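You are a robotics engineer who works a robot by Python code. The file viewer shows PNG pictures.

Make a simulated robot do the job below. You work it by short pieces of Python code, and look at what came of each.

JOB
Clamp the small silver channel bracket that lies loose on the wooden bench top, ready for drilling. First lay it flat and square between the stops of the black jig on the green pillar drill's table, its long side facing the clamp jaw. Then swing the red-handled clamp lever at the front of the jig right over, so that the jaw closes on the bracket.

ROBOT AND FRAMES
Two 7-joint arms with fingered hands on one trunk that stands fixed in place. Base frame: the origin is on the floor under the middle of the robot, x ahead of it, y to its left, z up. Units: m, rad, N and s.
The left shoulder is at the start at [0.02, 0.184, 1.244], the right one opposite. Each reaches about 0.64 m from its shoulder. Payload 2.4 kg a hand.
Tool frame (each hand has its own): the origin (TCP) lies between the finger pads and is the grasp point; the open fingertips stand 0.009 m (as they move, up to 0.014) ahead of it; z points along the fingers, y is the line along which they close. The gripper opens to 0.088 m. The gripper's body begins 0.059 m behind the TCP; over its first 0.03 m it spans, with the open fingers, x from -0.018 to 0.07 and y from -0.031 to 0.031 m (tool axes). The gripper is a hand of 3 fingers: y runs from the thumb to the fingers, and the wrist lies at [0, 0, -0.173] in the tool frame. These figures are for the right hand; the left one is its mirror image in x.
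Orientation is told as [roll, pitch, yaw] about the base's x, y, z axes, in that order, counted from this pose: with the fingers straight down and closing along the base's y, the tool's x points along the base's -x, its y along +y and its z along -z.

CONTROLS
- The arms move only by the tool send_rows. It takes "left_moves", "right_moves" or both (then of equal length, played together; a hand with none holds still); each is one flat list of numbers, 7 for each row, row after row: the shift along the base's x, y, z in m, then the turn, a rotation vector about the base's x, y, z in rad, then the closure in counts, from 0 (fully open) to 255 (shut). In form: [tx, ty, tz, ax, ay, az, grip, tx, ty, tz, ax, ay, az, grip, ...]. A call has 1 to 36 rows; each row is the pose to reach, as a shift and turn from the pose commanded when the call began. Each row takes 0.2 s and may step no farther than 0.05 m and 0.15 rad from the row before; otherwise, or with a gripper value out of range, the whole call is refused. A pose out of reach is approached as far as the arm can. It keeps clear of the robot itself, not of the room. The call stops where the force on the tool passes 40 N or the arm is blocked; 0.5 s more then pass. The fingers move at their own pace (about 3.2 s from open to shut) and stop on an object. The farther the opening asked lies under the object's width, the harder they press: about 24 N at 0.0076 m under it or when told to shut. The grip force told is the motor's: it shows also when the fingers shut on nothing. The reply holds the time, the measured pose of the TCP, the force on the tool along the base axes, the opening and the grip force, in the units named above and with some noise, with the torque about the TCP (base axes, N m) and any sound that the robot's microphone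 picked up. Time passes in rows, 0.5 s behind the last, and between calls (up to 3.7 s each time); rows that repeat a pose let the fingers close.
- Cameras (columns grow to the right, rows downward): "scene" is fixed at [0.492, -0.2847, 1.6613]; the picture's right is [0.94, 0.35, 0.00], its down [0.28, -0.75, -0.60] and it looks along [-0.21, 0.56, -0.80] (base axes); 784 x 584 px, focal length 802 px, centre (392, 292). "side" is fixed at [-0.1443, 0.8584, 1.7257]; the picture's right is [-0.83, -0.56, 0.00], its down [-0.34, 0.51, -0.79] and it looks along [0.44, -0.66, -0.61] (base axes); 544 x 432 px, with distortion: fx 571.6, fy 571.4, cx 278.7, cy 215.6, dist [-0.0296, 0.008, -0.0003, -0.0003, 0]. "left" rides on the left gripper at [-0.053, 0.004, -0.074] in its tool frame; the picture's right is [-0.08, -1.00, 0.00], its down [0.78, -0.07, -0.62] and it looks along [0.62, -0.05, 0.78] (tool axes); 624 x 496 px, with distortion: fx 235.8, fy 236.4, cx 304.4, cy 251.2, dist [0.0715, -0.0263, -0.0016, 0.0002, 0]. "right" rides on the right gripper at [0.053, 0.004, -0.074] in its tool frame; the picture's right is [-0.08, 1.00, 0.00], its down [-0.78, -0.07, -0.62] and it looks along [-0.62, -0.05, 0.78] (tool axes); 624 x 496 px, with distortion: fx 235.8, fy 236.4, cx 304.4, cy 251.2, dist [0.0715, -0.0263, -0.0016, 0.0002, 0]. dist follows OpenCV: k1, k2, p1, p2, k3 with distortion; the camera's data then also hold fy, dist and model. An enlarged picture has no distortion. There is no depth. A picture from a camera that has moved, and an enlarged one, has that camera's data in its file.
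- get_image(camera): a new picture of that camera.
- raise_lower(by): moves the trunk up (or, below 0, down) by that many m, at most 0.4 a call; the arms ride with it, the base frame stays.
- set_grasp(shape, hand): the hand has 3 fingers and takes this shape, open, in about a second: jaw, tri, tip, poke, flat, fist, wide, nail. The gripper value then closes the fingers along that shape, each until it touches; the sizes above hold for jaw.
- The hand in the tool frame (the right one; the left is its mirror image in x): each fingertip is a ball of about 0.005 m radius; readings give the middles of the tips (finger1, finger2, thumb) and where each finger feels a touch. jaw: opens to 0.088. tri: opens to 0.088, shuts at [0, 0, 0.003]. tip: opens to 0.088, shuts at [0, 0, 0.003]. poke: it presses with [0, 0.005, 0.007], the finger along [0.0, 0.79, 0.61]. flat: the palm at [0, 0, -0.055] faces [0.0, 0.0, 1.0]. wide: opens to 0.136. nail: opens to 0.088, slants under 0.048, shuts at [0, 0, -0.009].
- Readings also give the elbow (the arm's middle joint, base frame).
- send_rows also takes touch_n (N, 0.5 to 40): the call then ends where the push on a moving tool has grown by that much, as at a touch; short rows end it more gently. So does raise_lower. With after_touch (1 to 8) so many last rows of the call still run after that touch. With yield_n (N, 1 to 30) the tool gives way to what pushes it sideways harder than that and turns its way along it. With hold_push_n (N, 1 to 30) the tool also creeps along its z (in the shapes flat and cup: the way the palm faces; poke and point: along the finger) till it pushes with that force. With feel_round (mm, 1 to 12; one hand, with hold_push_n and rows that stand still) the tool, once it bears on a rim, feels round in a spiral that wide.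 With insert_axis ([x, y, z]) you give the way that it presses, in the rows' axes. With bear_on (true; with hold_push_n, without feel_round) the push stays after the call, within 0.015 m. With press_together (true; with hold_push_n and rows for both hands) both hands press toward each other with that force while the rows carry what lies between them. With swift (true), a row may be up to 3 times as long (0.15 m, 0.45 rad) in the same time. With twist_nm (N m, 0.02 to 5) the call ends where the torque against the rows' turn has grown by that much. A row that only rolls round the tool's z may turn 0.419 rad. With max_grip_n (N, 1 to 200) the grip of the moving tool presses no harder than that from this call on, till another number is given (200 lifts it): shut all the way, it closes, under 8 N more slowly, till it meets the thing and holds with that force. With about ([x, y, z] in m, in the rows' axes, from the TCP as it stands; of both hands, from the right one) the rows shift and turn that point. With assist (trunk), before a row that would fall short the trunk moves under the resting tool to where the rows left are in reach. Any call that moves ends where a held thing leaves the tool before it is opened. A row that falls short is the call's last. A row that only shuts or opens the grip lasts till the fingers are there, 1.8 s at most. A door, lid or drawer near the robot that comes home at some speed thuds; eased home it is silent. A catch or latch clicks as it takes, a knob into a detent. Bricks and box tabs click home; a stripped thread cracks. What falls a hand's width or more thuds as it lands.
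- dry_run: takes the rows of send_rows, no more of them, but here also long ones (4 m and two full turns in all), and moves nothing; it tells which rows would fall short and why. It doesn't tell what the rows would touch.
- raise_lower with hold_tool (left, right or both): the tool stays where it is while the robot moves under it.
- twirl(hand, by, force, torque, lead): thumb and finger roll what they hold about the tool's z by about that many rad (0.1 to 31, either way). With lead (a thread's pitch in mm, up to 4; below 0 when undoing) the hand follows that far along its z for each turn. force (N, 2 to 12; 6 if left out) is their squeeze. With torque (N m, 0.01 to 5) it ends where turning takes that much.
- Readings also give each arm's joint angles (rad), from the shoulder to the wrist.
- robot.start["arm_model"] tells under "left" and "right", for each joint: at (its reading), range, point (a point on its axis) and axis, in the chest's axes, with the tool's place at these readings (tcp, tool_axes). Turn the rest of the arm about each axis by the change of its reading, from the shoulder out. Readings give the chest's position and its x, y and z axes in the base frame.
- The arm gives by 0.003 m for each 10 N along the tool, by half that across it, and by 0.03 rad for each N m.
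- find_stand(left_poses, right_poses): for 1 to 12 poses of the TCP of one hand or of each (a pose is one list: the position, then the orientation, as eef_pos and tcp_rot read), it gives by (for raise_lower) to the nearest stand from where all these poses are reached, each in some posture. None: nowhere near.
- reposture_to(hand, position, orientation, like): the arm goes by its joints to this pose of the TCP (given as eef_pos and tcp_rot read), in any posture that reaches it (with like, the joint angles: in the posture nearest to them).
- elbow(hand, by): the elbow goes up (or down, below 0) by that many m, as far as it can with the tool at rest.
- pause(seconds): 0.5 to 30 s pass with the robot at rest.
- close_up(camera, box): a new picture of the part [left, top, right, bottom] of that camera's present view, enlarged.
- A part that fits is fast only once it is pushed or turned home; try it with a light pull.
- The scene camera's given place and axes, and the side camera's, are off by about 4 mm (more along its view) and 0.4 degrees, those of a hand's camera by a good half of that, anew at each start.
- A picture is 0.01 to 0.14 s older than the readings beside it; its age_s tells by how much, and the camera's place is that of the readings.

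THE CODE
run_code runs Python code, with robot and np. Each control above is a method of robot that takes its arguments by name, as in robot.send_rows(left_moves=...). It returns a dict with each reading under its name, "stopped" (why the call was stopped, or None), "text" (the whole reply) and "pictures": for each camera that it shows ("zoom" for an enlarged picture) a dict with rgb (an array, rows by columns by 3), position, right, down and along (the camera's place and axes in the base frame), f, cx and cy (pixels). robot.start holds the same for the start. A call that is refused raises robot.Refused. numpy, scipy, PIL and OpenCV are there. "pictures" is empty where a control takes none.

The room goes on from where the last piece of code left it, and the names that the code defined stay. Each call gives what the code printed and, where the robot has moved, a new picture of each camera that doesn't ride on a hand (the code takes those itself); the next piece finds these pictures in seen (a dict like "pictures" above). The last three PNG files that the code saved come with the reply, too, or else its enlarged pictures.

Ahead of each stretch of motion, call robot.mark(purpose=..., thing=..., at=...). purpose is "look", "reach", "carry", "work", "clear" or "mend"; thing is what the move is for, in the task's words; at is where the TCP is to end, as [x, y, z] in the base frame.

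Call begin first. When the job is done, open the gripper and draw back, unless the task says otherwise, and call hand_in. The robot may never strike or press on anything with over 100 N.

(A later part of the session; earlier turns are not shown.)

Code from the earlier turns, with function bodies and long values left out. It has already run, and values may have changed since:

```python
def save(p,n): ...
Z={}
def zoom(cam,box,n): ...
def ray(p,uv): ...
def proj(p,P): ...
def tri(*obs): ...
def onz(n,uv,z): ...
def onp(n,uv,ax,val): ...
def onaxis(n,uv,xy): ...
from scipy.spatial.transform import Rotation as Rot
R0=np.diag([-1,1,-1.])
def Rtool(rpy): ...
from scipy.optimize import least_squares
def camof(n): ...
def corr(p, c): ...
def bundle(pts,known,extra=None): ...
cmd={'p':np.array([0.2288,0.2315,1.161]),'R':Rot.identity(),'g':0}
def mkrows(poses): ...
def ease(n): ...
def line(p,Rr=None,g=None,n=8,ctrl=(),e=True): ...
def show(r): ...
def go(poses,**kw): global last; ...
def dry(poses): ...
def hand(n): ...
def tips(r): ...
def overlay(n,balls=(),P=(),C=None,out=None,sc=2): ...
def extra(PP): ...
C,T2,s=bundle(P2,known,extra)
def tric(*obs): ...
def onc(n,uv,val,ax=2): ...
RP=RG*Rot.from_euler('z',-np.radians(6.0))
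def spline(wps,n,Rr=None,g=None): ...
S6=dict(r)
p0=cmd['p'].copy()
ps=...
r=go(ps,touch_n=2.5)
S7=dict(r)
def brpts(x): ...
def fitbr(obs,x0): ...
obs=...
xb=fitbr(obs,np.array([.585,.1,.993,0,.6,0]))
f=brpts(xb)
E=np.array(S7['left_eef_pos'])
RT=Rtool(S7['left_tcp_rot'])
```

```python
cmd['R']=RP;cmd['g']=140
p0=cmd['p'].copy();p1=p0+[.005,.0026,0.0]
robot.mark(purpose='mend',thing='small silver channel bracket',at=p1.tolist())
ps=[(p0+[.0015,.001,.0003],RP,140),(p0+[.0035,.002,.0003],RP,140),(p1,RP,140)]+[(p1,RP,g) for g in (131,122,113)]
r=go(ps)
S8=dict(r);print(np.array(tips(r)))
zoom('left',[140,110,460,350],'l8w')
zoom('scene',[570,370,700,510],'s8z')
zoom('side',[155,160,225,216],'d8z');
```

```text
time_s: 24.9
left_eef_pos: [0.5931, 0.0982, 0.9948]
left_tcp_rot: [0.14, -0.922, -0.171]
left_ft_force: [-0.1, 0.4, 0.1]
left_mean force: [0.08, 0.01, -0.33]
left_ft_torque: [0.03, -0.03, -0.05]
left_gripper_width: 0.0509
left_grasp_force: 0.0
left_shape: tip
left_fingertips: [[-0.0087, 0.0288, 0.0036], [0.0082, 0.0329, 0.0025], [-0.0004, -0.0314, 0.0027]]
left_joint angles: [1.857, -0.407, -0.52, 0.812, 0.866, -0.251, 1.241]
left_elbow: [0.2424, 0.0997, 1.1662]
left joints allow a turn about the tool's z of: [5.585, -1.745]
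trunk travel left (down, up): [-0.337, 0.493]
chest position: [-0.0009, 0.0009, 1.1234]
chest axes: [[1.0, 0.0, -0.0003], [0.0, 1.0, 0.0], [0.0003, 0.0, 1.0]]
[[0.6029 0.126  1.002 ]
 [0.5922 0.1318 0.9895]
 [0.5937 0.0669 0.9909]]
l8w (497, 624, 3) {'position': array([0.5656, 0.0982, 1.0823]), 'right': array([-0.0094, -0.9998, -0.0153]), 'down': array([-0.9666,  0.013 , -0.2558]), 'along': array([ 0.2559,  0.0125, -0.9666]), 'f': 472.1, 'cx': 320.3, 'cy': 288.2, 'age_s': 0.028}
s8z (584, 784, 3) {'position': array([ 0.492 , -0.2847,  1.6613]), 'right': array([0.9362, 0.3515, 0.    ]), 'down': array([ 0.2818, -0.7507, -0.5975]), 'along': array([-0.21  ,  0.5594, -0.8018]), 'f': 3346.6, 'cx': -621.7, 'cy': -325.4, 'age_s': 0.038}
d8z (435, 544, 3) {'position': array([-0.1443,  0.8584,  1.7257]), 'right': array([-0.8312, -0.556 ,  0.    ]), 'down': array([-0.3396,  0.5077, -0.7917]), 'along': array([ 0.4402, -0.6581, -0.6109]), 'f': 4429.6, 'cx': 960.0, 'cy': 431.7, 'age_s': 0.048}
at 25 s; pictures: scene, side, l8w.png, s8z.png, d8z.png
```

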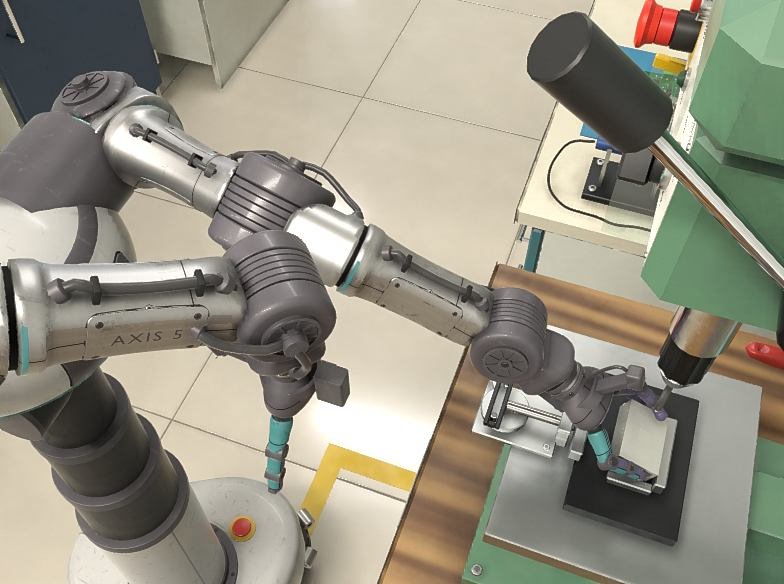

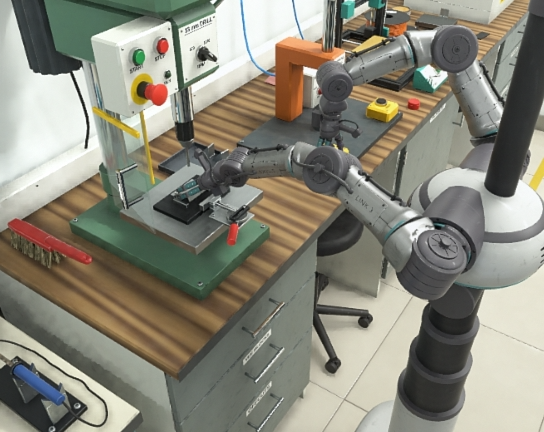

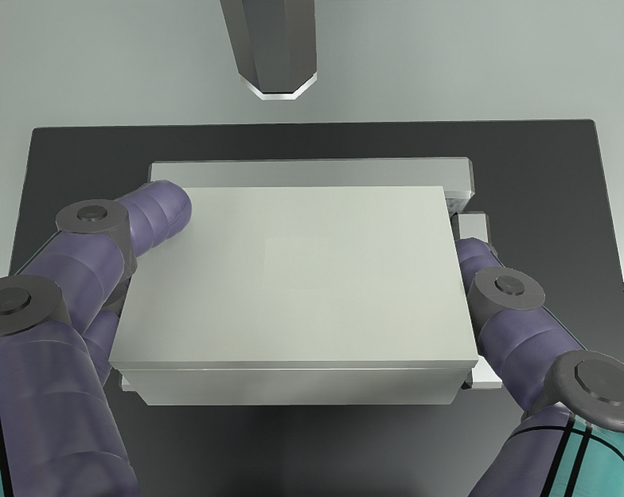

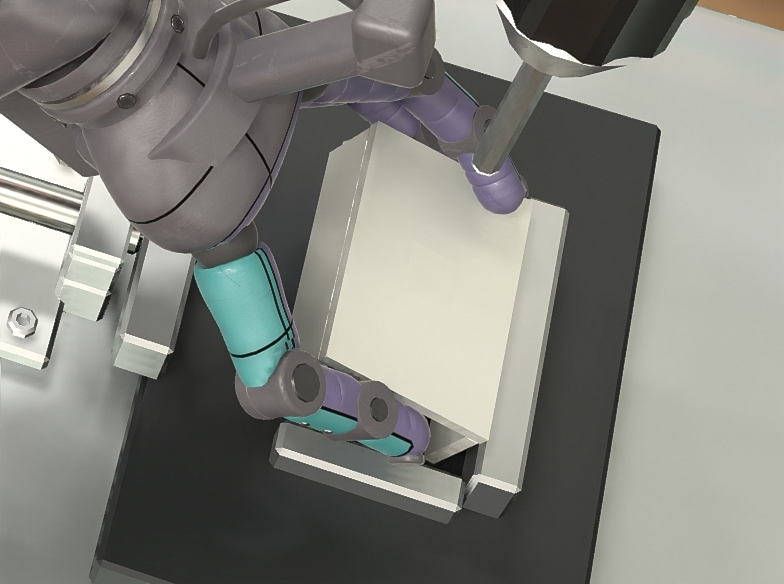

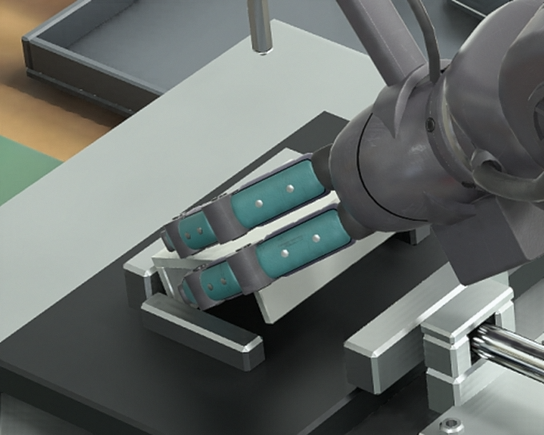

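```python
obs=[((-.02,-.03,.01),'l8w',(478,360)),((-.02,.03,.01),'l8w',(109,361)),((.02,-.03,.01),'l8w',(442,186)),((-.02,-.03,-.01),'l8w',(451,404)),((-.02,.03,-.01),'l8w',(148,405)),
((-.02,-.03,.01),'s8z',(326,357)),((.02,-.03,.01),'s8z',(486,440)),((-.02,.03,.01),'s8z',(377,123)),((-.02,.03,-.01),'s8z',(329,151)),((.02,.03,.01),'d8z',(151,257)),((-.02,.03,-.01),'d8z',(271,324))]
xb=fitbr(obs,xb);f=brpts(xb)
for sy in(-1,1):
  for l in [(-.02,.01),(.02,.01),(-.02,-.01),(.02,-.01)]: print(sy,l,f((l[0],sy*.03,l[1])))
```

```text
res [ 1.  -1.8  3.3 -2.2  0.2  0.5 -0.8 -1.7  0.2 -1.9 -2.8 -0.7 -0.3 -1.2 -0.4 -3.2 -0.8 -1.3  0.3 -0.1  1.2  0.9]
centre [0.5886 0.102  0.9896] rot deg [ 1.4566 19.4122 -0.1051]
-1 (-0.02, 0.01) [0.5729 0.0717 1.005 ]
-1 (0.02, 0.01) [0.6106 0.0718 0.9917]
-1 (-0.02, -0.01) [0.5662 0.0722 0.9861]
-1 (0.02, -0.01) [0.604  0.0723 0.9728]
1 (-0.02, 0.01) [0.5733 0.1317 1.0065]
1 (0.02, 0.01) [0.611  0.1318 0.9932]
1 (-0.02, -0.01) [0.5666 0.1322 0.9876]
1 (0.02, -0.01) [0.6043 0.1323 0.9743]
at 25 s; pictures: none, as the robot has not moved
```

```python
p0=cmd['p'].copy();p1=p0+[0,-.0015,0.0003]
ps=[(p1,RP,113)]+[(p1,RP,g) for g in (104,95,86,77,68,59)]
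r=go(ps)
S9=dict(r);print(np.array(tips(r)))
zoom('left',[140,110,460,350],'l9w')
zoom('scene',[570,370,700,510],'s9z')
zoom('side',[155,160,225,216],'d9z');
```

```text
time_s: 27.1
left_eef_pos: [0.5941, 0.0974, 0.9952]
left_tcp_rot: [0.14, -0.922, -0.173]
left_ft_force: [0.2, 0.1, -0.6]
left_mean force: [0.02, 0.08, -0.1]
left_ft_torque: [0.01, -0.02, 0.01]
left_gripper_width: 0.0666
left_grasp_force: 0.0
left_shape: tip
left_fingertips: [[-0.0076, 0.0391, 0.0034], [0.0075, 0.0381, 0.0039], [-0.0006, -0.0405, 0.002]]
left_joint angles: [1.855, -0.412, -0.524, 0.812, 0.866, -0.251, 1.246]
left_elbow: [0.2433, 0.1016, 1.1678]
left joints allow a turn about the tool's z of: [5.585, -1.745]
trunk travel left (down, up): [-0.337, 0.493]
chest position: [-0.001, 0.0009, 1.1234]
chest axes: [[1.0, 0.0, -0.0003], [0.0, 1.0, 0.0], [0.0003, 0.0, 1.0]]
[[0.6037 0.1355 1.0025]
 [0.5951 0.1361 0.9901]
 [0.5936 0.0571 0.9911]]
l9w (497, 624, 3) {'position': array([0.5656, 0.0965, 1.0819]), 'right': array([-0.0105, -0.9998, -0.0169]), 'down': array([-0.9663,  0.0144, -0.2569]), 'along': array([ 0.2572,  0.0137, -0.9663]), 'f': 472.1, 'cx': 320.3, 'cy': 288.2, 'age_s': 0.02}
s9z (584, 784, 3) {'position': array([ 0.492 , -0.2847,  1.6613]), 'right': array([0.9362, 0.3515, 0.    ]), 'down': array([ 0.2818, -0.7507, -0.5975]), 'along': array([-0.21  ,  0.5594, -0.8018]), 'f': 3346.6, 'cx': -621.7, 'cy': -325.4, 'age_s': 0.03}
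d9z (435, 544, 3) {'position': array([-0.1443,  0.8584,  1.7257]), 'right': array([-0.8312, -0.556 ,  0.    ]), 'down': array([-0.3396,  0.5077, -0.7917]), 'along': array([ 0.4402, -0.6581, -0.6109]), 'f': 4429.6, 'cx': 960.0, 'cy': 431.7, 'age_s': 0.04}
at 27 s; pictures: scene, side, l9w.png, s9z.png, d9z.png
```

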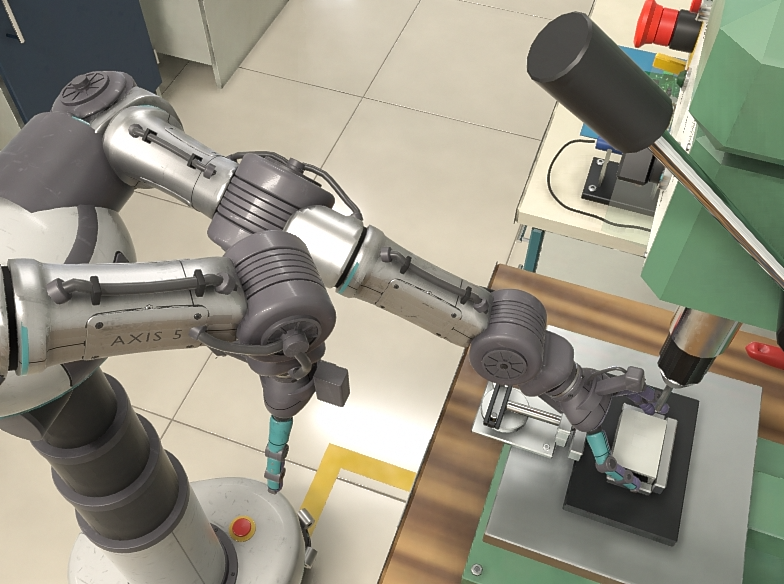

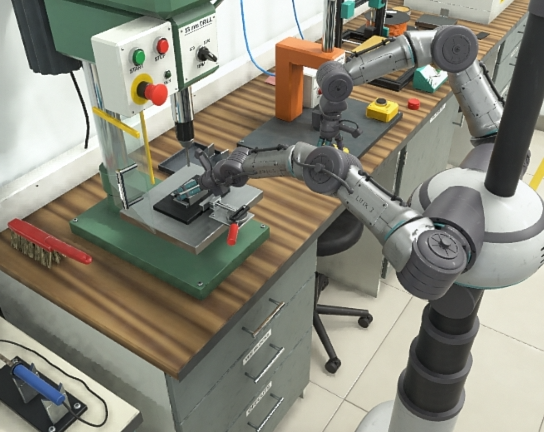

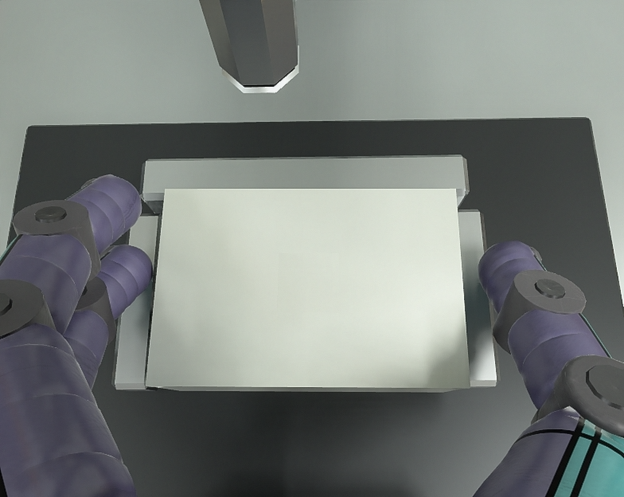

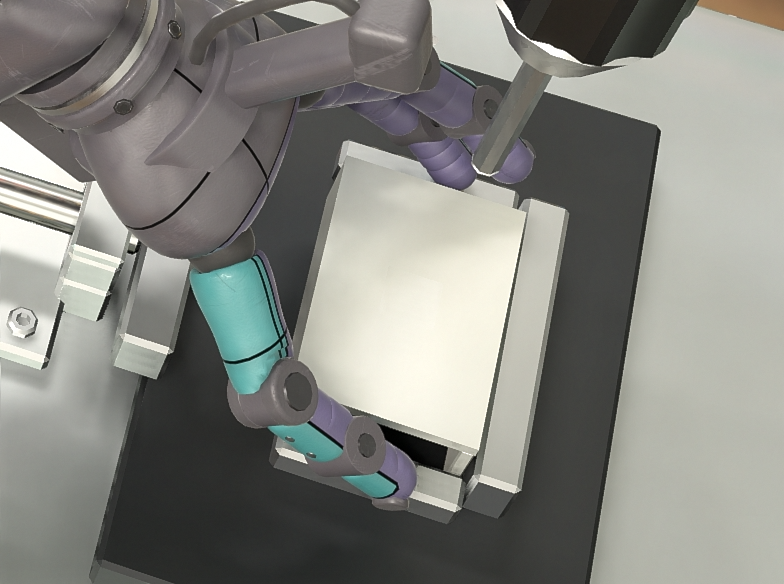

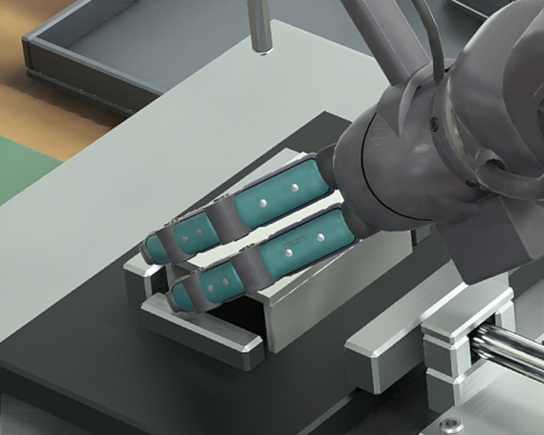

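```python
obs=[((-.02,-.03,.01),'l9w',(470,388)),((-.02,.03,.01),'l9w',(145,386)),((.02,-.03,.01),'l9w',(456,188)),((.02,.03,.01),'l9w',(164,189)),
((.02,-.03,.01),'s9z',(477,448)),((-.02,.03,.01),'s9z',(346,157)),((.02,.03,.01),'s9z',(524,212)),((-.02,.03,-.01),'d9z',(276,353))]
xb=fitbr(obs,xb)
print('disc',tric(('s_lev',(283,355)),('d_lev',(320,178))))
rim=[('s_lev',u) for u in [(197,345),(202,320),(220,295),(371,362),(360,325),(335,295),(350,411),(315,431),(280,436)]]+[('d_lev',u) for u in [(243,178),(252,157),(255,203),(398,176),(385,203),(350,221),(325,224)]]
def resd(x):
    return [np.linalg.norm(onc(n,u,x[2])[:2]-x[:2])-x[3] for n,u in rim]
s=least_squares(resd,[.465,.1,.98,.024],x_scale=.001);print('disc fit',s.x,np.round(np.array(resd(s.x))*1000,1))
PV=s.x[:2]
for k in ['handle end','handle root','pin']:
    d=T2[k][:2]-PV;print(k,np.linalg.norm(d),np.degrees(np.arctan2(d[1],d[0])),T2[k][2])
# handle axis from silhouettes
def planeN(n,a,b):
    q=corr(Z[n],C[camof(n)]);o,d1=ray(q,a);_,d2=ray(q,b);N=np.cross(d1,d2);return o,N/np.linalg.norm(N)
pl=[planeN('s_lev',(168,62),(206,203)),planeN('s_lev',(272,190),(230,46)),planeN('d_lev',(272,260),(248,374)),planeN('d_lev',(314,378),(333,266))]
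def resh(x):
    r=[]
    for rr in(.05,.09):
        P=np.array([PV[0]+rr*np.cos(x[0]),PV[1]+rr*np.sin(x[0]),x[1]])
        r+=[abs((P-o)@N)-x[2] for o,N in pl]
    return r
s2=least_squares(resh,[2.094,.979,.009]);print('handle',np.degrees(s2.x[0]),s2.x[1:],np.round(np.array(resh(s2.x))*1000,1))
def levpose(phi,tilt=0,r=0.074,z=0.980):
    return np.array([PV[0]+r*np.cos(phi),PV[1]+r*np.sin(phi),z]),Rot.from_euler('z',phi-np.pi)*Rot.from_euler('y',-tilt)
pa,Ra=levpose(np.radians(120))
ps=[(np.array([.565,.098,1.03]),RP,59),(np.array([.50,.125,1.05]),Rot.from_euler('xyz',[0.05,-.6,-.5]),80),(pa+[0,0,.045],Ra,120),(pa,Ra,130)]+[(*levpose(np.radians(a)),200) for a in range(130,251,10)]
dry(ps);
```

```text
res [ 0.6 -0.6  1.2 -0.5 -0.1  1.   1.8  0.1 -0.1 -0.8 -0.2 -4.   0.9 -1.9  0.   1. ]
centre [0.5893 0.0985 0.9839] rot deg [ 0.1719  0.0557 -0.9284]
disc (array([0.4651, 0.1   , 0.9753]), array([0.0001, 0.0001]))
disc fit [0.465  0.0997 0.9758 0.023 ] [-0.6 -0.1  0.4 -0.1 -0.2  0.4 -0.2 -0.1  0.6  0.1  0.1 -0.4 -0.3  0.3  0.3 -0.2]
handle end 0.09488626311615941 120.15506905556914 0.9785850197328461
handle root 0.04594044936486275 120.2937497545515 0.9796957041915053
pin 0.019661091433128403 -112.57046992607664 0.9882903066961152
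handle 120.02265909857373 [0.9784 0.0089] [ 0.1  0.  -0.2 -0.1 -0.3  0.3 -0.1  0.3]
every row is in reach
left fingertips at the last pose, as now bent (base frame): [[0.405, 0.051, 0.977], [0.401, 0.035, 0.977], [0.477, 0.016, 0.978]]
at 27 s; pictures: scene, side
```

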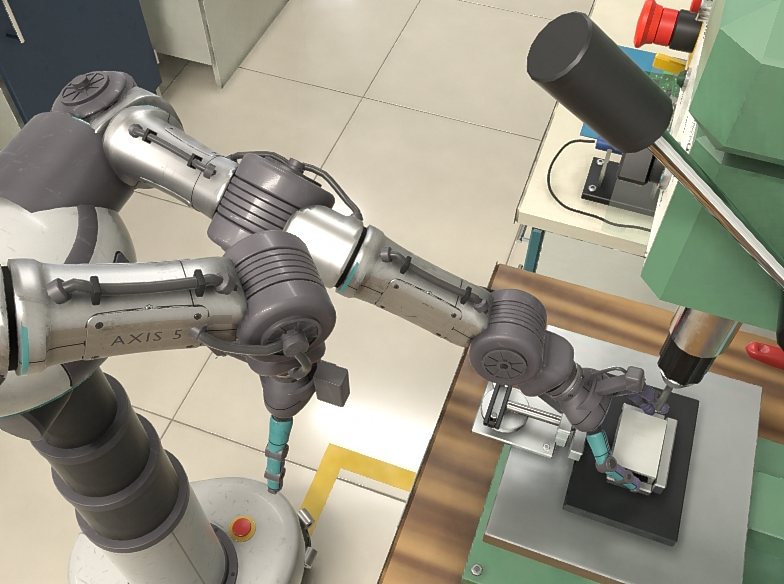

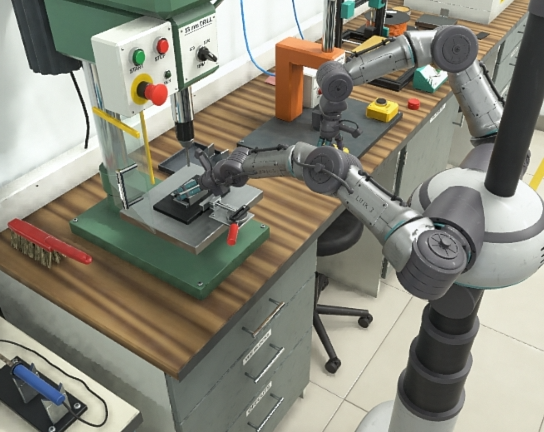

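```python
pa,Ra=levpose(np.radians(120))
N=18
path=spline([(0.565,0.099,1.018),(0.51,0.118,1.038),(0.455,0.15,1.035),pa+[0,0,.028]],N)
rv=(Ra*RP.inv()).as_rotvec()
def sm(t): t=np.clip(t,0,1);return t*t*(3-2*t)
ps=[]
for i,(p,_,_) in enumerate(path):
    t=(i+1)/N
    ps.append((p,Rot.from_rotvec(rv*(0.5*sm((t-.22)/.78)+0.5*np.clip((t-.22)/.78,0,1)))*RP,125*sm((t-.3)/.65)))
for p,Rr,g in ps:
    M=Rr.as_matrix()@R0;c=p+M@[-.071,0,-.08];w=p+M@[0,0,-.173];b=p+M@[.037,0,-.073]
    print(p,'cam-axis %.3f'%np.linalg.norm(c[:2]-[.59,.0995]),'wrist',w,'box z %.3f'%b[2],round(g))
print(max((b[1]*a[1].inv()).magnitude() for a,b in zip(ps[:-1],ps[1:])))
d=dry(ps+[(pa,Ra,130)]+[(*levpose(np.radians(a)),200) for a in range(130,251,10)])
if 'every row is in reach' in d['text']:
    robot.mark(purpose='clear',thing='small silver channel bracket',at=cmd['p'].tolist())
    r=robot.set_grasp(shape='jaw',hand='left');cmd['g']=0;print(r['left_eef_pos'])
    robot.mark(purpose='reach',thing='red-handled clamp lever',at=pa.tolist())
    r=go(ps);S10=dict(r)
    hand('l10')
    zoom('scene',[440,280,720,540],'s10z')
    zoom('side',[150,150,280,255],'d10z');
```

```text
[0.5922 0.0973 0.9961] cam-axis 0.021 wrist [0.4541 0.0973 1.1002] box z 1.011 0
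[0.5883 0.0974 0.9996] cam-axis 0.025 wrist [0.4502 0.0974 1.1037] box z 1.014 0
[0.5822 0.0975 1.005 ] cam-axis 0.031 wrist [0.4441 0.0975 1.1091] box z 1.020 0
[0.574  0.0979 1.0116] cam-axis 0.038 wrist [0.436  0.0981 1.1159] box z 1.026 0
[0.5638 0.0992 1.0187] cam-axis 0.045 wrist [0.4298 0.1024 1.1281] box z 1.036 0
[0.5517 0.1018 1.0253] cam-axis 0.052 wrist [0.4233 0.1087 1.1411] box z 1.047 1
[0.5378 0.106  1.0308] cam-axis 0.060 wrist [0.4169 0.1168 1.154 ] box z 1.057 6
[0.5228 0.1119 1.0351] cam-axis 0.069 wrist [0.4109 0.1262 1.1663] box z 1.067 16
[0.5072 0.1194 1.0385] cam-axis 0.078 wrist [0.406  0.1365 1.1778] box z 1.076 28
[0.4918 0.128  1.0409] cam-axis 0.088 wrist [0.4025 0.1469 1.1879] box z 1.084 43
[0.4772 0.1367 1.0413] cam-axis 0.097 wrist [0.4008 0.1562 1.1953] box z 1.090 58
[0.4642 0.1446 1.0391] cam-axis 0.105 wrist [0.4012 0.1634 1.199 ] box z 1.094 74
[0.4533 0.151  1.0339] cam-axis 0.112 wrist [0.4036 0.168  1.1988] box z 1.093 90
[0.4444 0.1557 1.0268] cam-axis 0.117 wrist [0.4075 0.1699 1.1952] box z 1.090 103
[0.4375 0.1592 1.0195] cam-axis 0.121 wrist [0.4123 0.1698 1.1903] box z 1.086 114
[0.4324 0.1617 1.0134] cam-axis 0.124 wrist [0.4175 0.1685 1.1856] box z 1.083 122
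[0.4292 0.1632 1.0094] cam-axis 0.126 wrist [0.4228 0.1663 1.1823] box z 1.081 125
[0.428  0.1638 1.008 ] cam-axis 0.127 wrist [0.428  0.1638 1.181 ] box z 1.081 125
0.11491454691417521
every row is in reach
left fingertips at the last pose, as now bent (base frame): [[0.405, 0.051, 0.977], [0.401, 0.035, 0.977], [0.477, 0.016, 0.978]]
[0.5941, 0.0974, 0.9952]
time_s: 32.1
left_eef_pos: [0.4285, 0.1627, 1.0108]
left_tcp_rot: [0.005, 0.0, -1.047]
left_ft_force: [0.2, -0.8, 0.2]
left_ft_torque: [0.01, -0.01, 0.04]
left_gripper_width: 0.0436
left_grasp_force: 0.0
left_shape: jaw
left_fingertips: [[-0.0077, 0.0255, 0.0044], [0.0082, 0.0269, 0.0037], [-0.0003, -0.0296, 0.0035]]
left_joint angles: [2.271, -0.187, -0.199, 1.18, 0.3, -1.121, 0.403]
left_elbow: [0.2162, 0.1459, 1.2544]
left joints allow a turn about the tool's z of: [4.014, -2.793]
trunk travel left (down, up): [-0.337, 0.493]
chest position: [-0.001, 0.0009, 1.1234]
chest axes: [[1.0, 0.0, -0.0003], [0.0, 1.0, 0.0], [0.0003, 0.0, 1.0]]
s10z (584, 784, 3) {'position': array([ 0.492 , -0.2847,  1.6613]), 'right': array([0.9362, 0.3515, 0.    ]), 'down': array([ 0.2818, -0.7507, -0.5975]), 'along': array([-0.21  ,  0.5594, -0.8018]), 'f': 1802.0, 'cx': -30.3, 'cy': 27.0, 'age_s': 0.028}
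d10z (435, 544, 3) {'position': array([-0.1443,  0.8584,  1.7257]), 'right': array([-0.8312, -0.556 ,  0.    ]), 'down': array([-0.3396,  0.5077, -0.7917]), 'along': array([ 0.4402, -0.6581, -0.6109]), 'f': 2364.3, 'cx': 535.7, 'cy': 271.7, 'age_s': 0.038}
at 32 s; pictures: scene, side, l10.png, s10z.png, d10z.png
```

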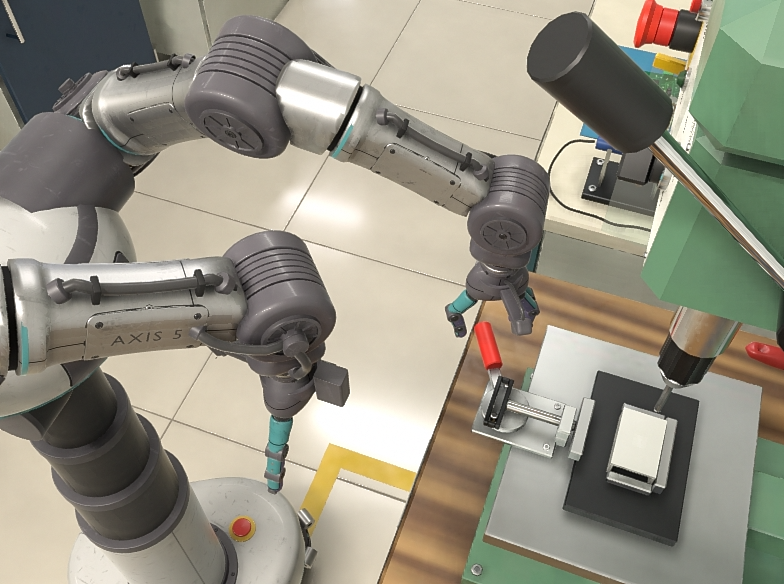

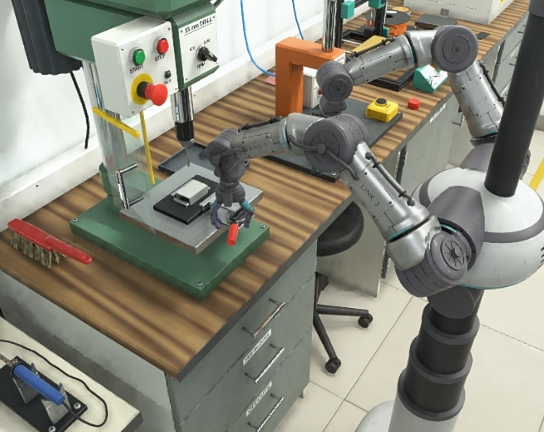

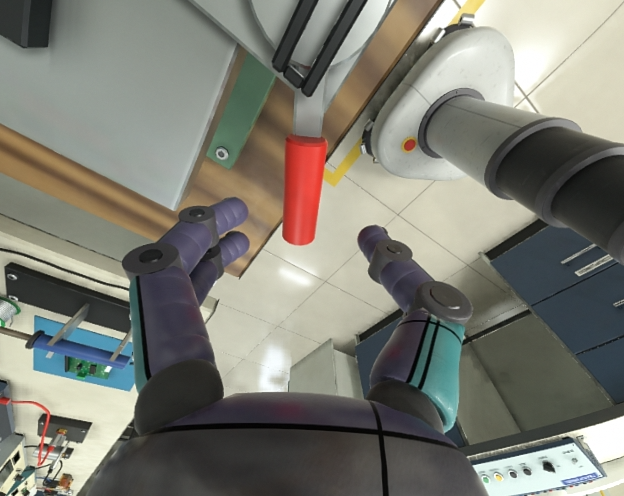

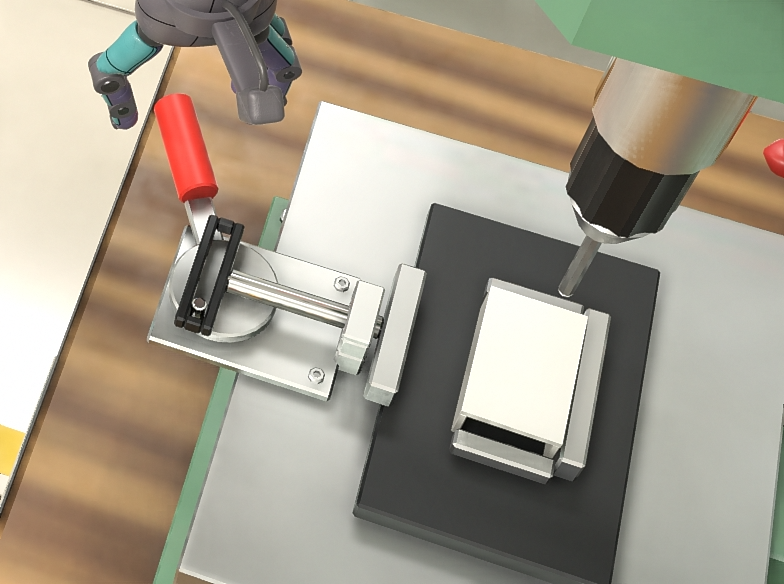

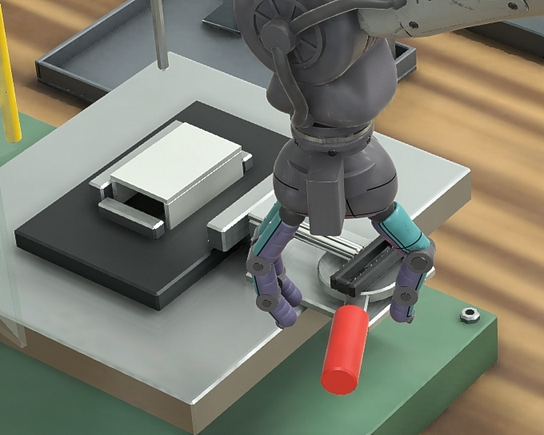

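```python
cmd['p']=np.array([0.4284,0.1630,1.0104])
pa,Ra=levpose(np.radians(120),z=0.981)
ps=line(pa,Ra,150,n=6)+[(pa,Ra,185),(pa,Ra,232),(pa,Ra,232)]
r=go(ps,max_grip_n=16)
print(np.array(tips(r)))
hand('l11')
zoom('scene',[430,280,620,470],'s11z')
zoom('side',[190,185,280,257],'d11z');
```

```text
time_s: 35.5
left_eef_pos: [0.4264, 0.1651, 0.98]
left_tcp_rot: [-0.004, 0.001, -1.048]
left_ft_force: [0.4, -0.1, 0.5]
left_mean force: [0.08, 0.07, 0.26]
left_ft_torque: [0.0, -0.01, -0.01]
left_gripper_width: 0.0146
left_grasp_force: 15.9
left_shape: jaw
left_fingertips: [[-0.0078, 0.0121, 0.0037], [0.008, 0.0121, 0.0028], [0.0002, -0.0108, 0.0014]]
left_touch: [[-0.0077, 0.0089, 0.0038], [0.0086, 0.0087, 0.0029], [-0.0003, -0.0075, 0.0024]]
left_joint angles: [2.21, -0.182, -0.19, 1.208, 0.305, -1.038, 0.394]
left_elbow: [0.2233, 0.1444, 1.2434]
left joints allow a turn about the tool's z of: [4.014, -2.793]
trunk travel left (down, up): [-0.337, 0.493]
chest position: [-0.001, 0.0009, 1.1234]
chest axes: [[1.0, 0.0, -0.0003], [0.0, 1.0, 0.0], [0.0003, 0.0, 1.0]]
[[0.4408 0.1644 0.9762]
 [0.4329 0.1781 0.9772]
 [0.4169 0.1599 0.9786]]
s11z (584, 784, 3) {'position': array([ 0.492 , -0.2847,  1.6613]), 'right': array([0.9362, 0.3515, 0.    ]), 'down': array([ 0.2818, -0.7507, -0.5975]), 'along': array([-0.21  ,  0.5594, -0.8018]), 'f': 2465.9, 'cx': -16.8, 'cy': 36.9, 'age_s': 0.032}
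d11z (435, 544, 3) {'position': array([-0.1443,  0.8584,  1.7257]), 'right': array([-0.8312, -0.556 ,  0.    ]), 'down': array([-0.3396,  0.5077, -0.7917]), 'along': array([ 0.4402, -0.6581, -0.6109]), 'f': 3450.2, 'cx': 535.8, 'cy': 184.8, 'age_s': 0.042}
at 36 s; pictures: scene, side, l11.png, s11z.png, d11z.png
```

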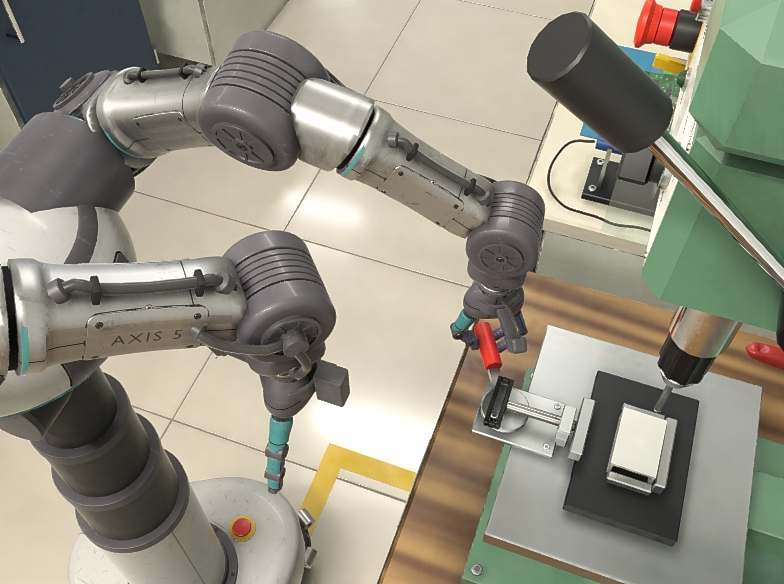

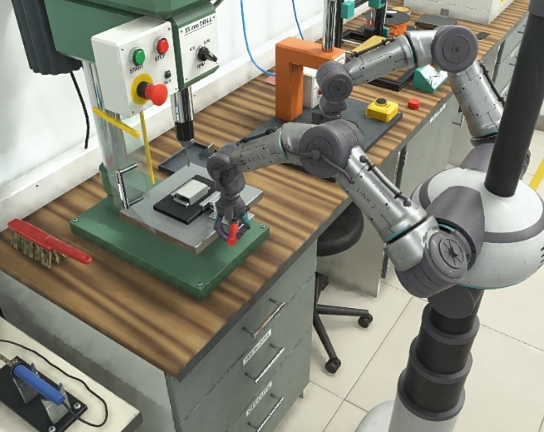

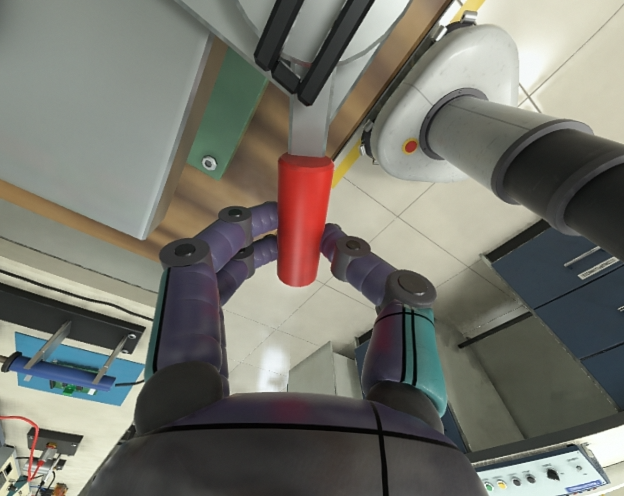

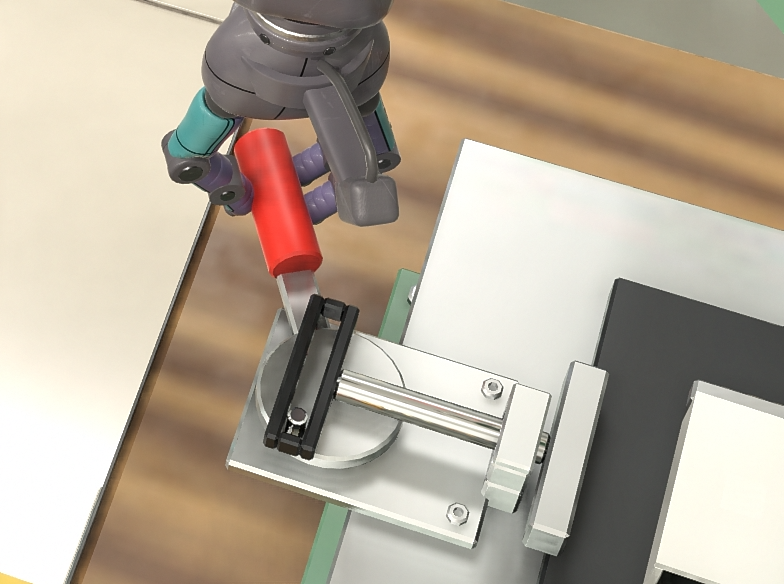

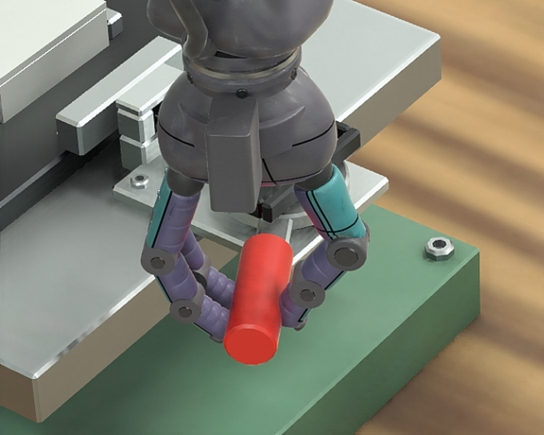

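```python
cmd['p']=np.array([0.4268,0.1648,0.9803]);PG=cmd['p'].copy();RGr=cmd['R']
PV3=np.array([PV[0],PV[1],PG[2]])
def arc(deg,g=232):
    Q=Rot.from_euler('z',np.radians(deg)); return (PV3+Q.apply(PG-PV3),Q*RGr,g)
robot.mark(purpose='work',thing='red-handled clamp lever',at=arc(120)[0].tolist())
r=go([arc(88*s) for s in ease(18)],touch_n=18)
def lev(r):
    d=np.array(r['left_eef_pos'])[:2]-PV;a=np.arctan2(d[1],d[0]);F=np.array(r['left_ft_force'])
    print('phi',np.degrees(a)%360,'r',np.linalg.norm(d),'Ft',F[:2]@[-np.sin(a),np.cos(a)],'Fr',F[:2]@[np.cos(a),np.sin(a)])
lev(r)
hand('l12')
zoom('scene',[410,340,690,550],'s12z')
zoom('side',[160,150,290,255],'d12z');
```

```text
time_s: 41.1
left_eef_pos: [0.3987, 0.064, 0.9793]
left_tcp_rot: [0.004, 0.002, 0.491]
left_ft_force: [1.3, 1.4, 0.9]
left_ft_torque: [0.05, 0.0, 0.0]
left_gripper_width: 0.0147
left_grasp_force: 15.7
left_shape: jaw
left_fingertips: [[-0.0078, 0.0121, 0.0037], [0.008, 0.0121, 0.0028], [0.0002, -0.0108, 0.0014]]
left_touch: [[-0.008, 0.0092, 0.0034], [0.0073, 0.0082, 0.0032], [0.0002, -0.007, 0.0015]]
left_joint angles: [2.288, -0.258, 0.173, 1.288, 0.04, -0.976, 2.346]
left_elbow: [0.2106, 0.1193, 1.255]
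left joints allow a turn about the tool's z of: [5.934, -0.873]
trunk travel left (down, up): [-0.337, 0.493]
chest position: [-0.0008, 0.0011, 1.1235]
chest axes: [[1.0, 0.0, -0.0005], [0.0, 1.0, -0.0002], [0.0005, 0.0002, 1.0]]
phi 208.27562682476645 r 0.07530658930166906 Ft -0.6171228227381248 Fr -1.8080816966209599
s12z (584, 784, 3) {'position': array([ 0.492 , -0.2847,  1.6613]), 'right': array([0.9362, 0.3515, 0.    ]), 'down': array([ 0.2818, -0.7507, -0.5975]), 'along': array([-0.21  ,  0.5594, -0.8018]), 'f': 2231.1, 'cx': -47.4, 'cy': -133.5, 'age_s': 0.038}
d12z (435, 544, 3) {'position': array([-0.1443,  0.8584,  1.7257]), 'right': array([-0.8312, -0.556 ,  0.    ]), 'down': array([-0.3396,  0.5077, -0.7917]), 'along': array([ 0.4402, -0.6581, -0.6109]), 'f': 2366.2, 'cx': 494.5, 'cy': 271.8, 'age_s': 0.048}
at 41 s; pictures: scene, side, l12.png, s12z.png, d12z.png
```

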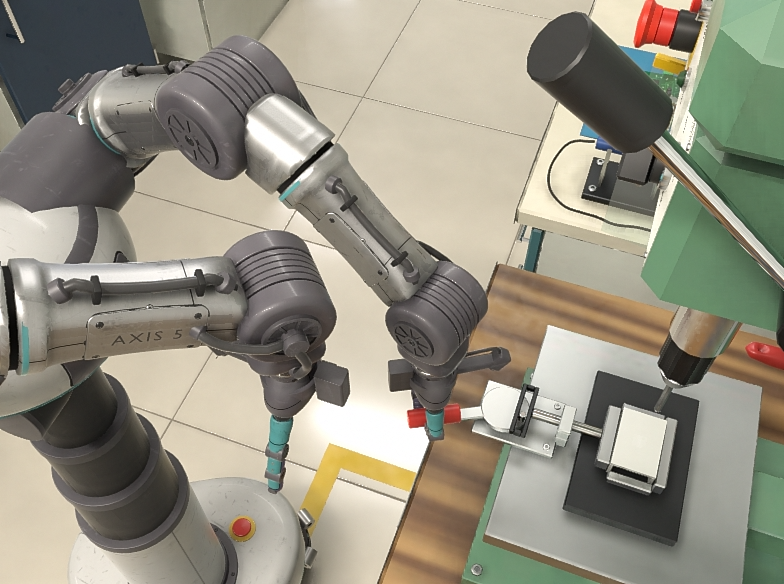

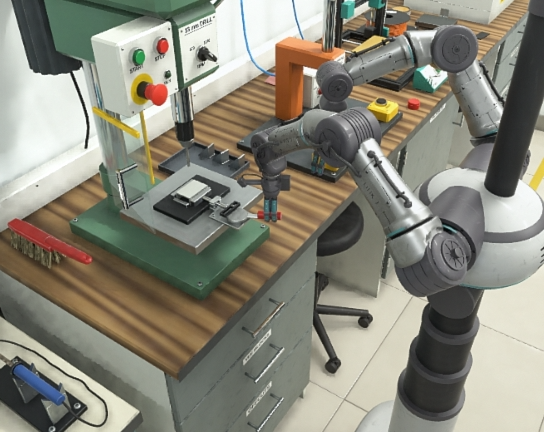

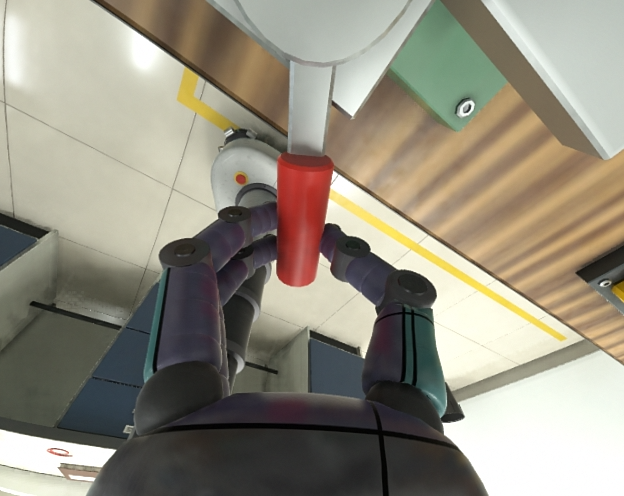

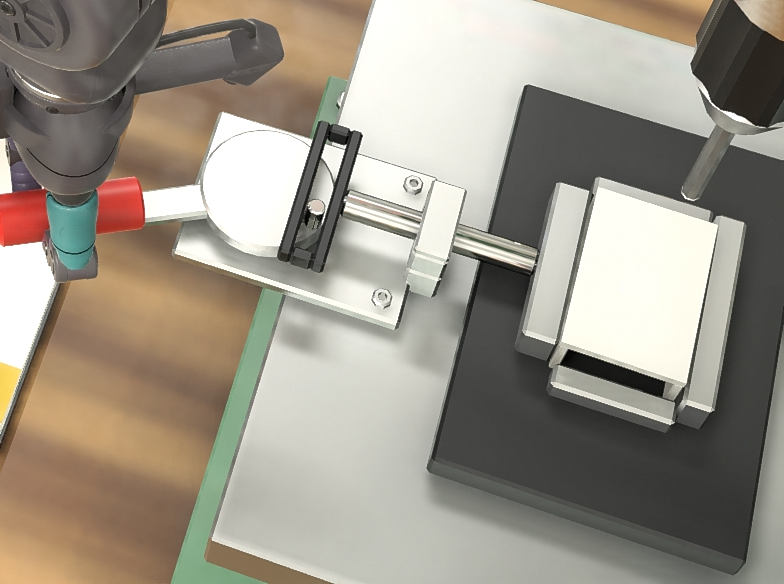

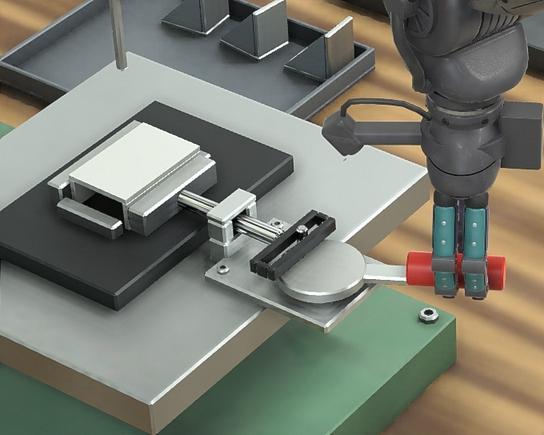

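```python
angs=[90,93,97,101,105,109,112,115,117,119,120.5,122,123.5,125,126.5,128]
ps=[arc(a) for a in angs]
d=dry(ps)
r=go(ps,touch_n=9);lev(r)
hand('l13')
zoom('scene',[410,340,690,550],'s13z')
zoom('side',[160,150,290,255],'d13z');
```

```text
every row is in reach
left fingertips at the last pose, as now bent (base frame): [[0.429, 0.041, 0.977], [0.423, 0.026, 0.977], [0.448, 0.025, 0.978]]
STOPPED stopped in row 14 (left hand): the force on the tool changed by as much as was asked; the commanded pose now lies on the row's line, as far along as the tool got
time_s: 44.5
left_eef_pos: [0.4292, 0.0344, 0.9795]
left_tcp_rot: [0.008, -0.002, 1.097]
left_ft_force: [-1.8, 5.1, 2.0]
left_ft_torque: [0.01, 0.03, -0.08]
left_gripper_width: 0.014
left_grasp_force: 16.2
left_shape: jaw
left_fingertips: [[-0.0081, 0.0128, 0.0028], [0.0081, 0.0139, 0.0034], [0.0, -0.0094, 0.001]]
left_touch: [[-0.0069, 0.01, 0.0035], [0.0079, 0.0102, 0.0028], [0.0003, -0.0055, 0.001]]
left_joint angles: [2.093, -0.387, 0.002, 0.88, 0.199, -1.194, 2.936]
left_elbow: [0.2241, 0.0977, 1.2115]
left joints allow a turn about the tool's z of: [6.283, 0.0]
trunk travel left (down, up): [-0.337, 0.493]
chest position: [-0.0014, 0.0015, 1.1234]
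chest axes: [[1.0, -0.0001, 0.0002], [0.0001, 1.0, -0.0006], [-0.0002, 0.0006, 1.0]]
stopped in row 14 (left hand): the force on the tool changed by as much as was asked; the commanded pose now lies on the row's line, as far along as the tool got
phi 241.24290362708757 r 0.07445671362885815 Ft -4.031597413608458 Fr -3.605027363916339
s13z (584, 784, 3) {'position': array([ 0.492 , -0.2847,  1.6613]), 'right': array([0.9362, 0.3515, 0.    ]), 'down': array([ 0.2818, -0.7507, -0.5975]), 'along': array([-0.21  ,  0.5594, -0.8018]), 'f': 2231.1, 'cx': -47.4, 'cy': -133.5, 'age_s': 0.045}
d13z (435, 544, 3) {'position': array([-0.1443,  0.8584,  1.7257]), 'right': array([-0.8312, -0.556 ,  0.    ]), 'down': array([-0.3396,  0.5077, -0.7917]), 'along': array([ 0.4402, -0.6581, -0.6109]), 'f': 2366.2, 'cx': 494.5, 'cy': 271.8, 'age_s': 0.021}
at 44 s; pictures: scene, side, l13.png, s13z.png, d13z.png
```

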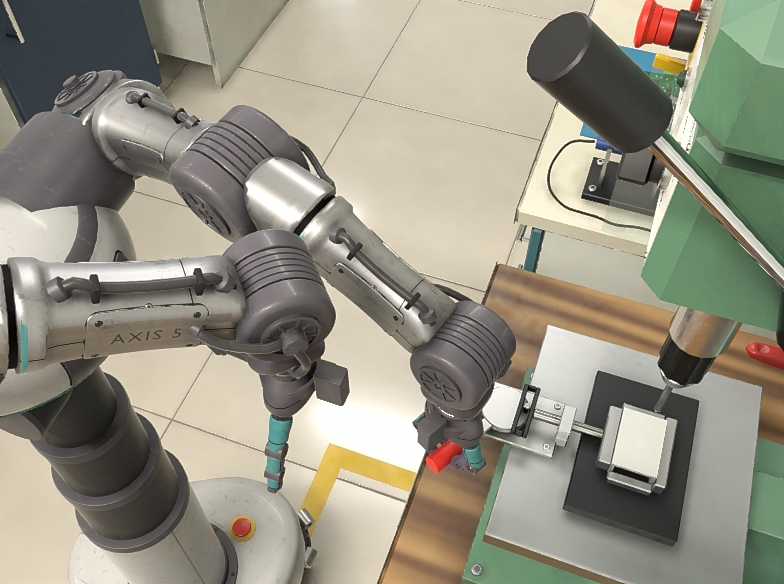

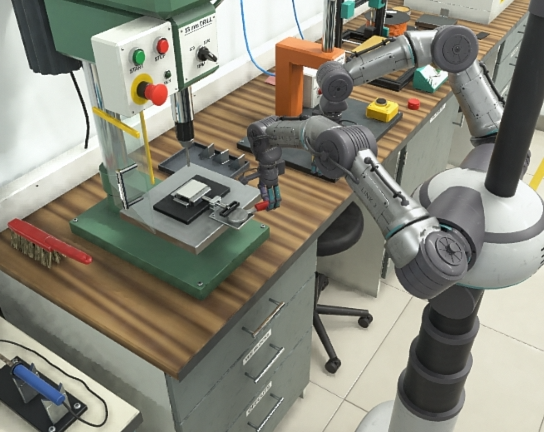

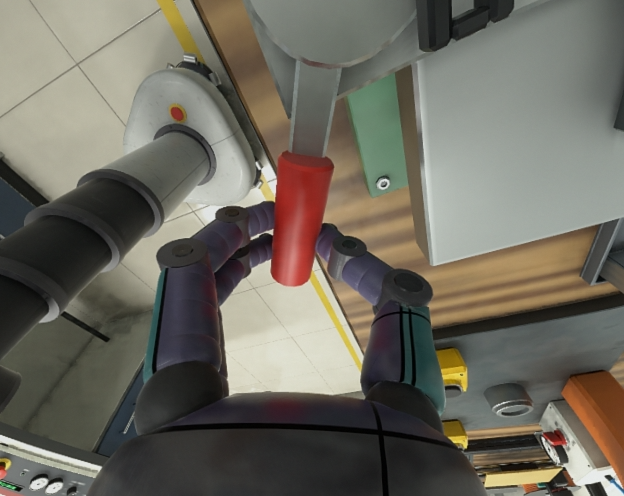

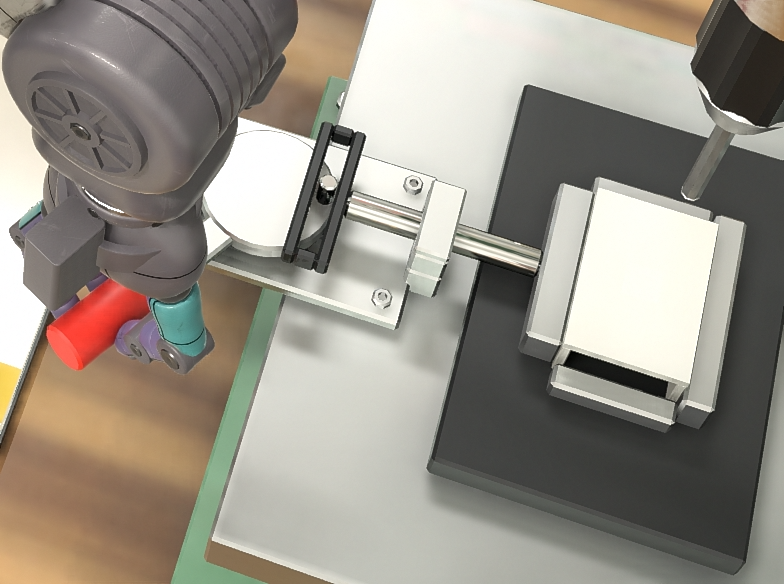

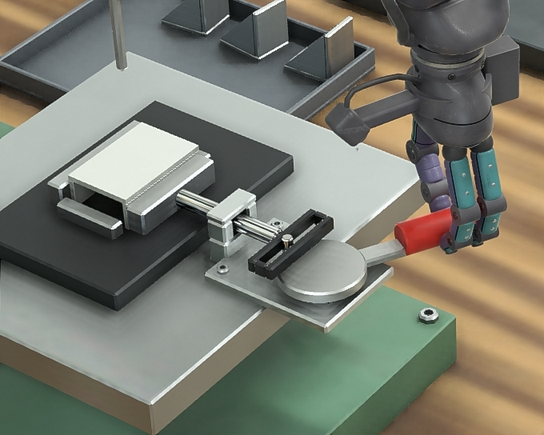

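```python
P,e=tric(('s13z',(328,181)),('d13z',(287,238)));d=P[:2]-PV;print('pin',P,e,np.linalg.norm(d),np.degrees(np.arctan2(d[1],d[0])))
P=onc('s13z',(64,346),.9785);d=P[:2]-PV;print('handle end',np.linalg.norm(d),np.degrees(np.arctan2(d[1],d[0]))%360)
p0=cmd['p'].copy();Rc=cmd['R'];cmd['g']=232
pe=np.array([0.33,0.17,1.09])
cmd['g']=120
ret=line(pe,Rot.from_euler('z',0.0),0,n=14,ctrl=[p0+[0,0,.06],p0+[-.02,.03,.10]])
dry([(p0,Rc,120)]+ret)
print(np.array([q[0] for q in ret]))
```

```text
pin [0.4839 0.1027 0.9882] [0. 0.] 0.01910470269262584 8.992285794712869
handle end 0.09396417550134142 239.49301141467552
every row is in reach
left fingertips at the last pose, as now bent (base frame): [[0.338, 0.181, 1.087], [0.322, 0.182, 1.087], [0.33, 0.159, 1.089]]
[[0.4292 0.0344 0.9821]
 [0.429  0.0347 0.9893]
 [0.4283 0.0357 0.9999]
 [0.4265 0.0383 1.0128]
 [0.4231 0.0432 1.0266]
 [0.4175 0.0511 1.0405]
 [0.4093 0.0626 1.0533]
 [0.3984 0.0777 1.0645]
 [0.3851 0.0958 1.0735]
 [0.3704 0.1158 1.0804]
 [0.3556 0.1357 1.0851]
 [0.3426 0.1531 1.088 ]
 [0.3334 0.1654 1.0895]
 [0.33   0.17   1.09  ]]
at 44 s; pictures: scene, side
```

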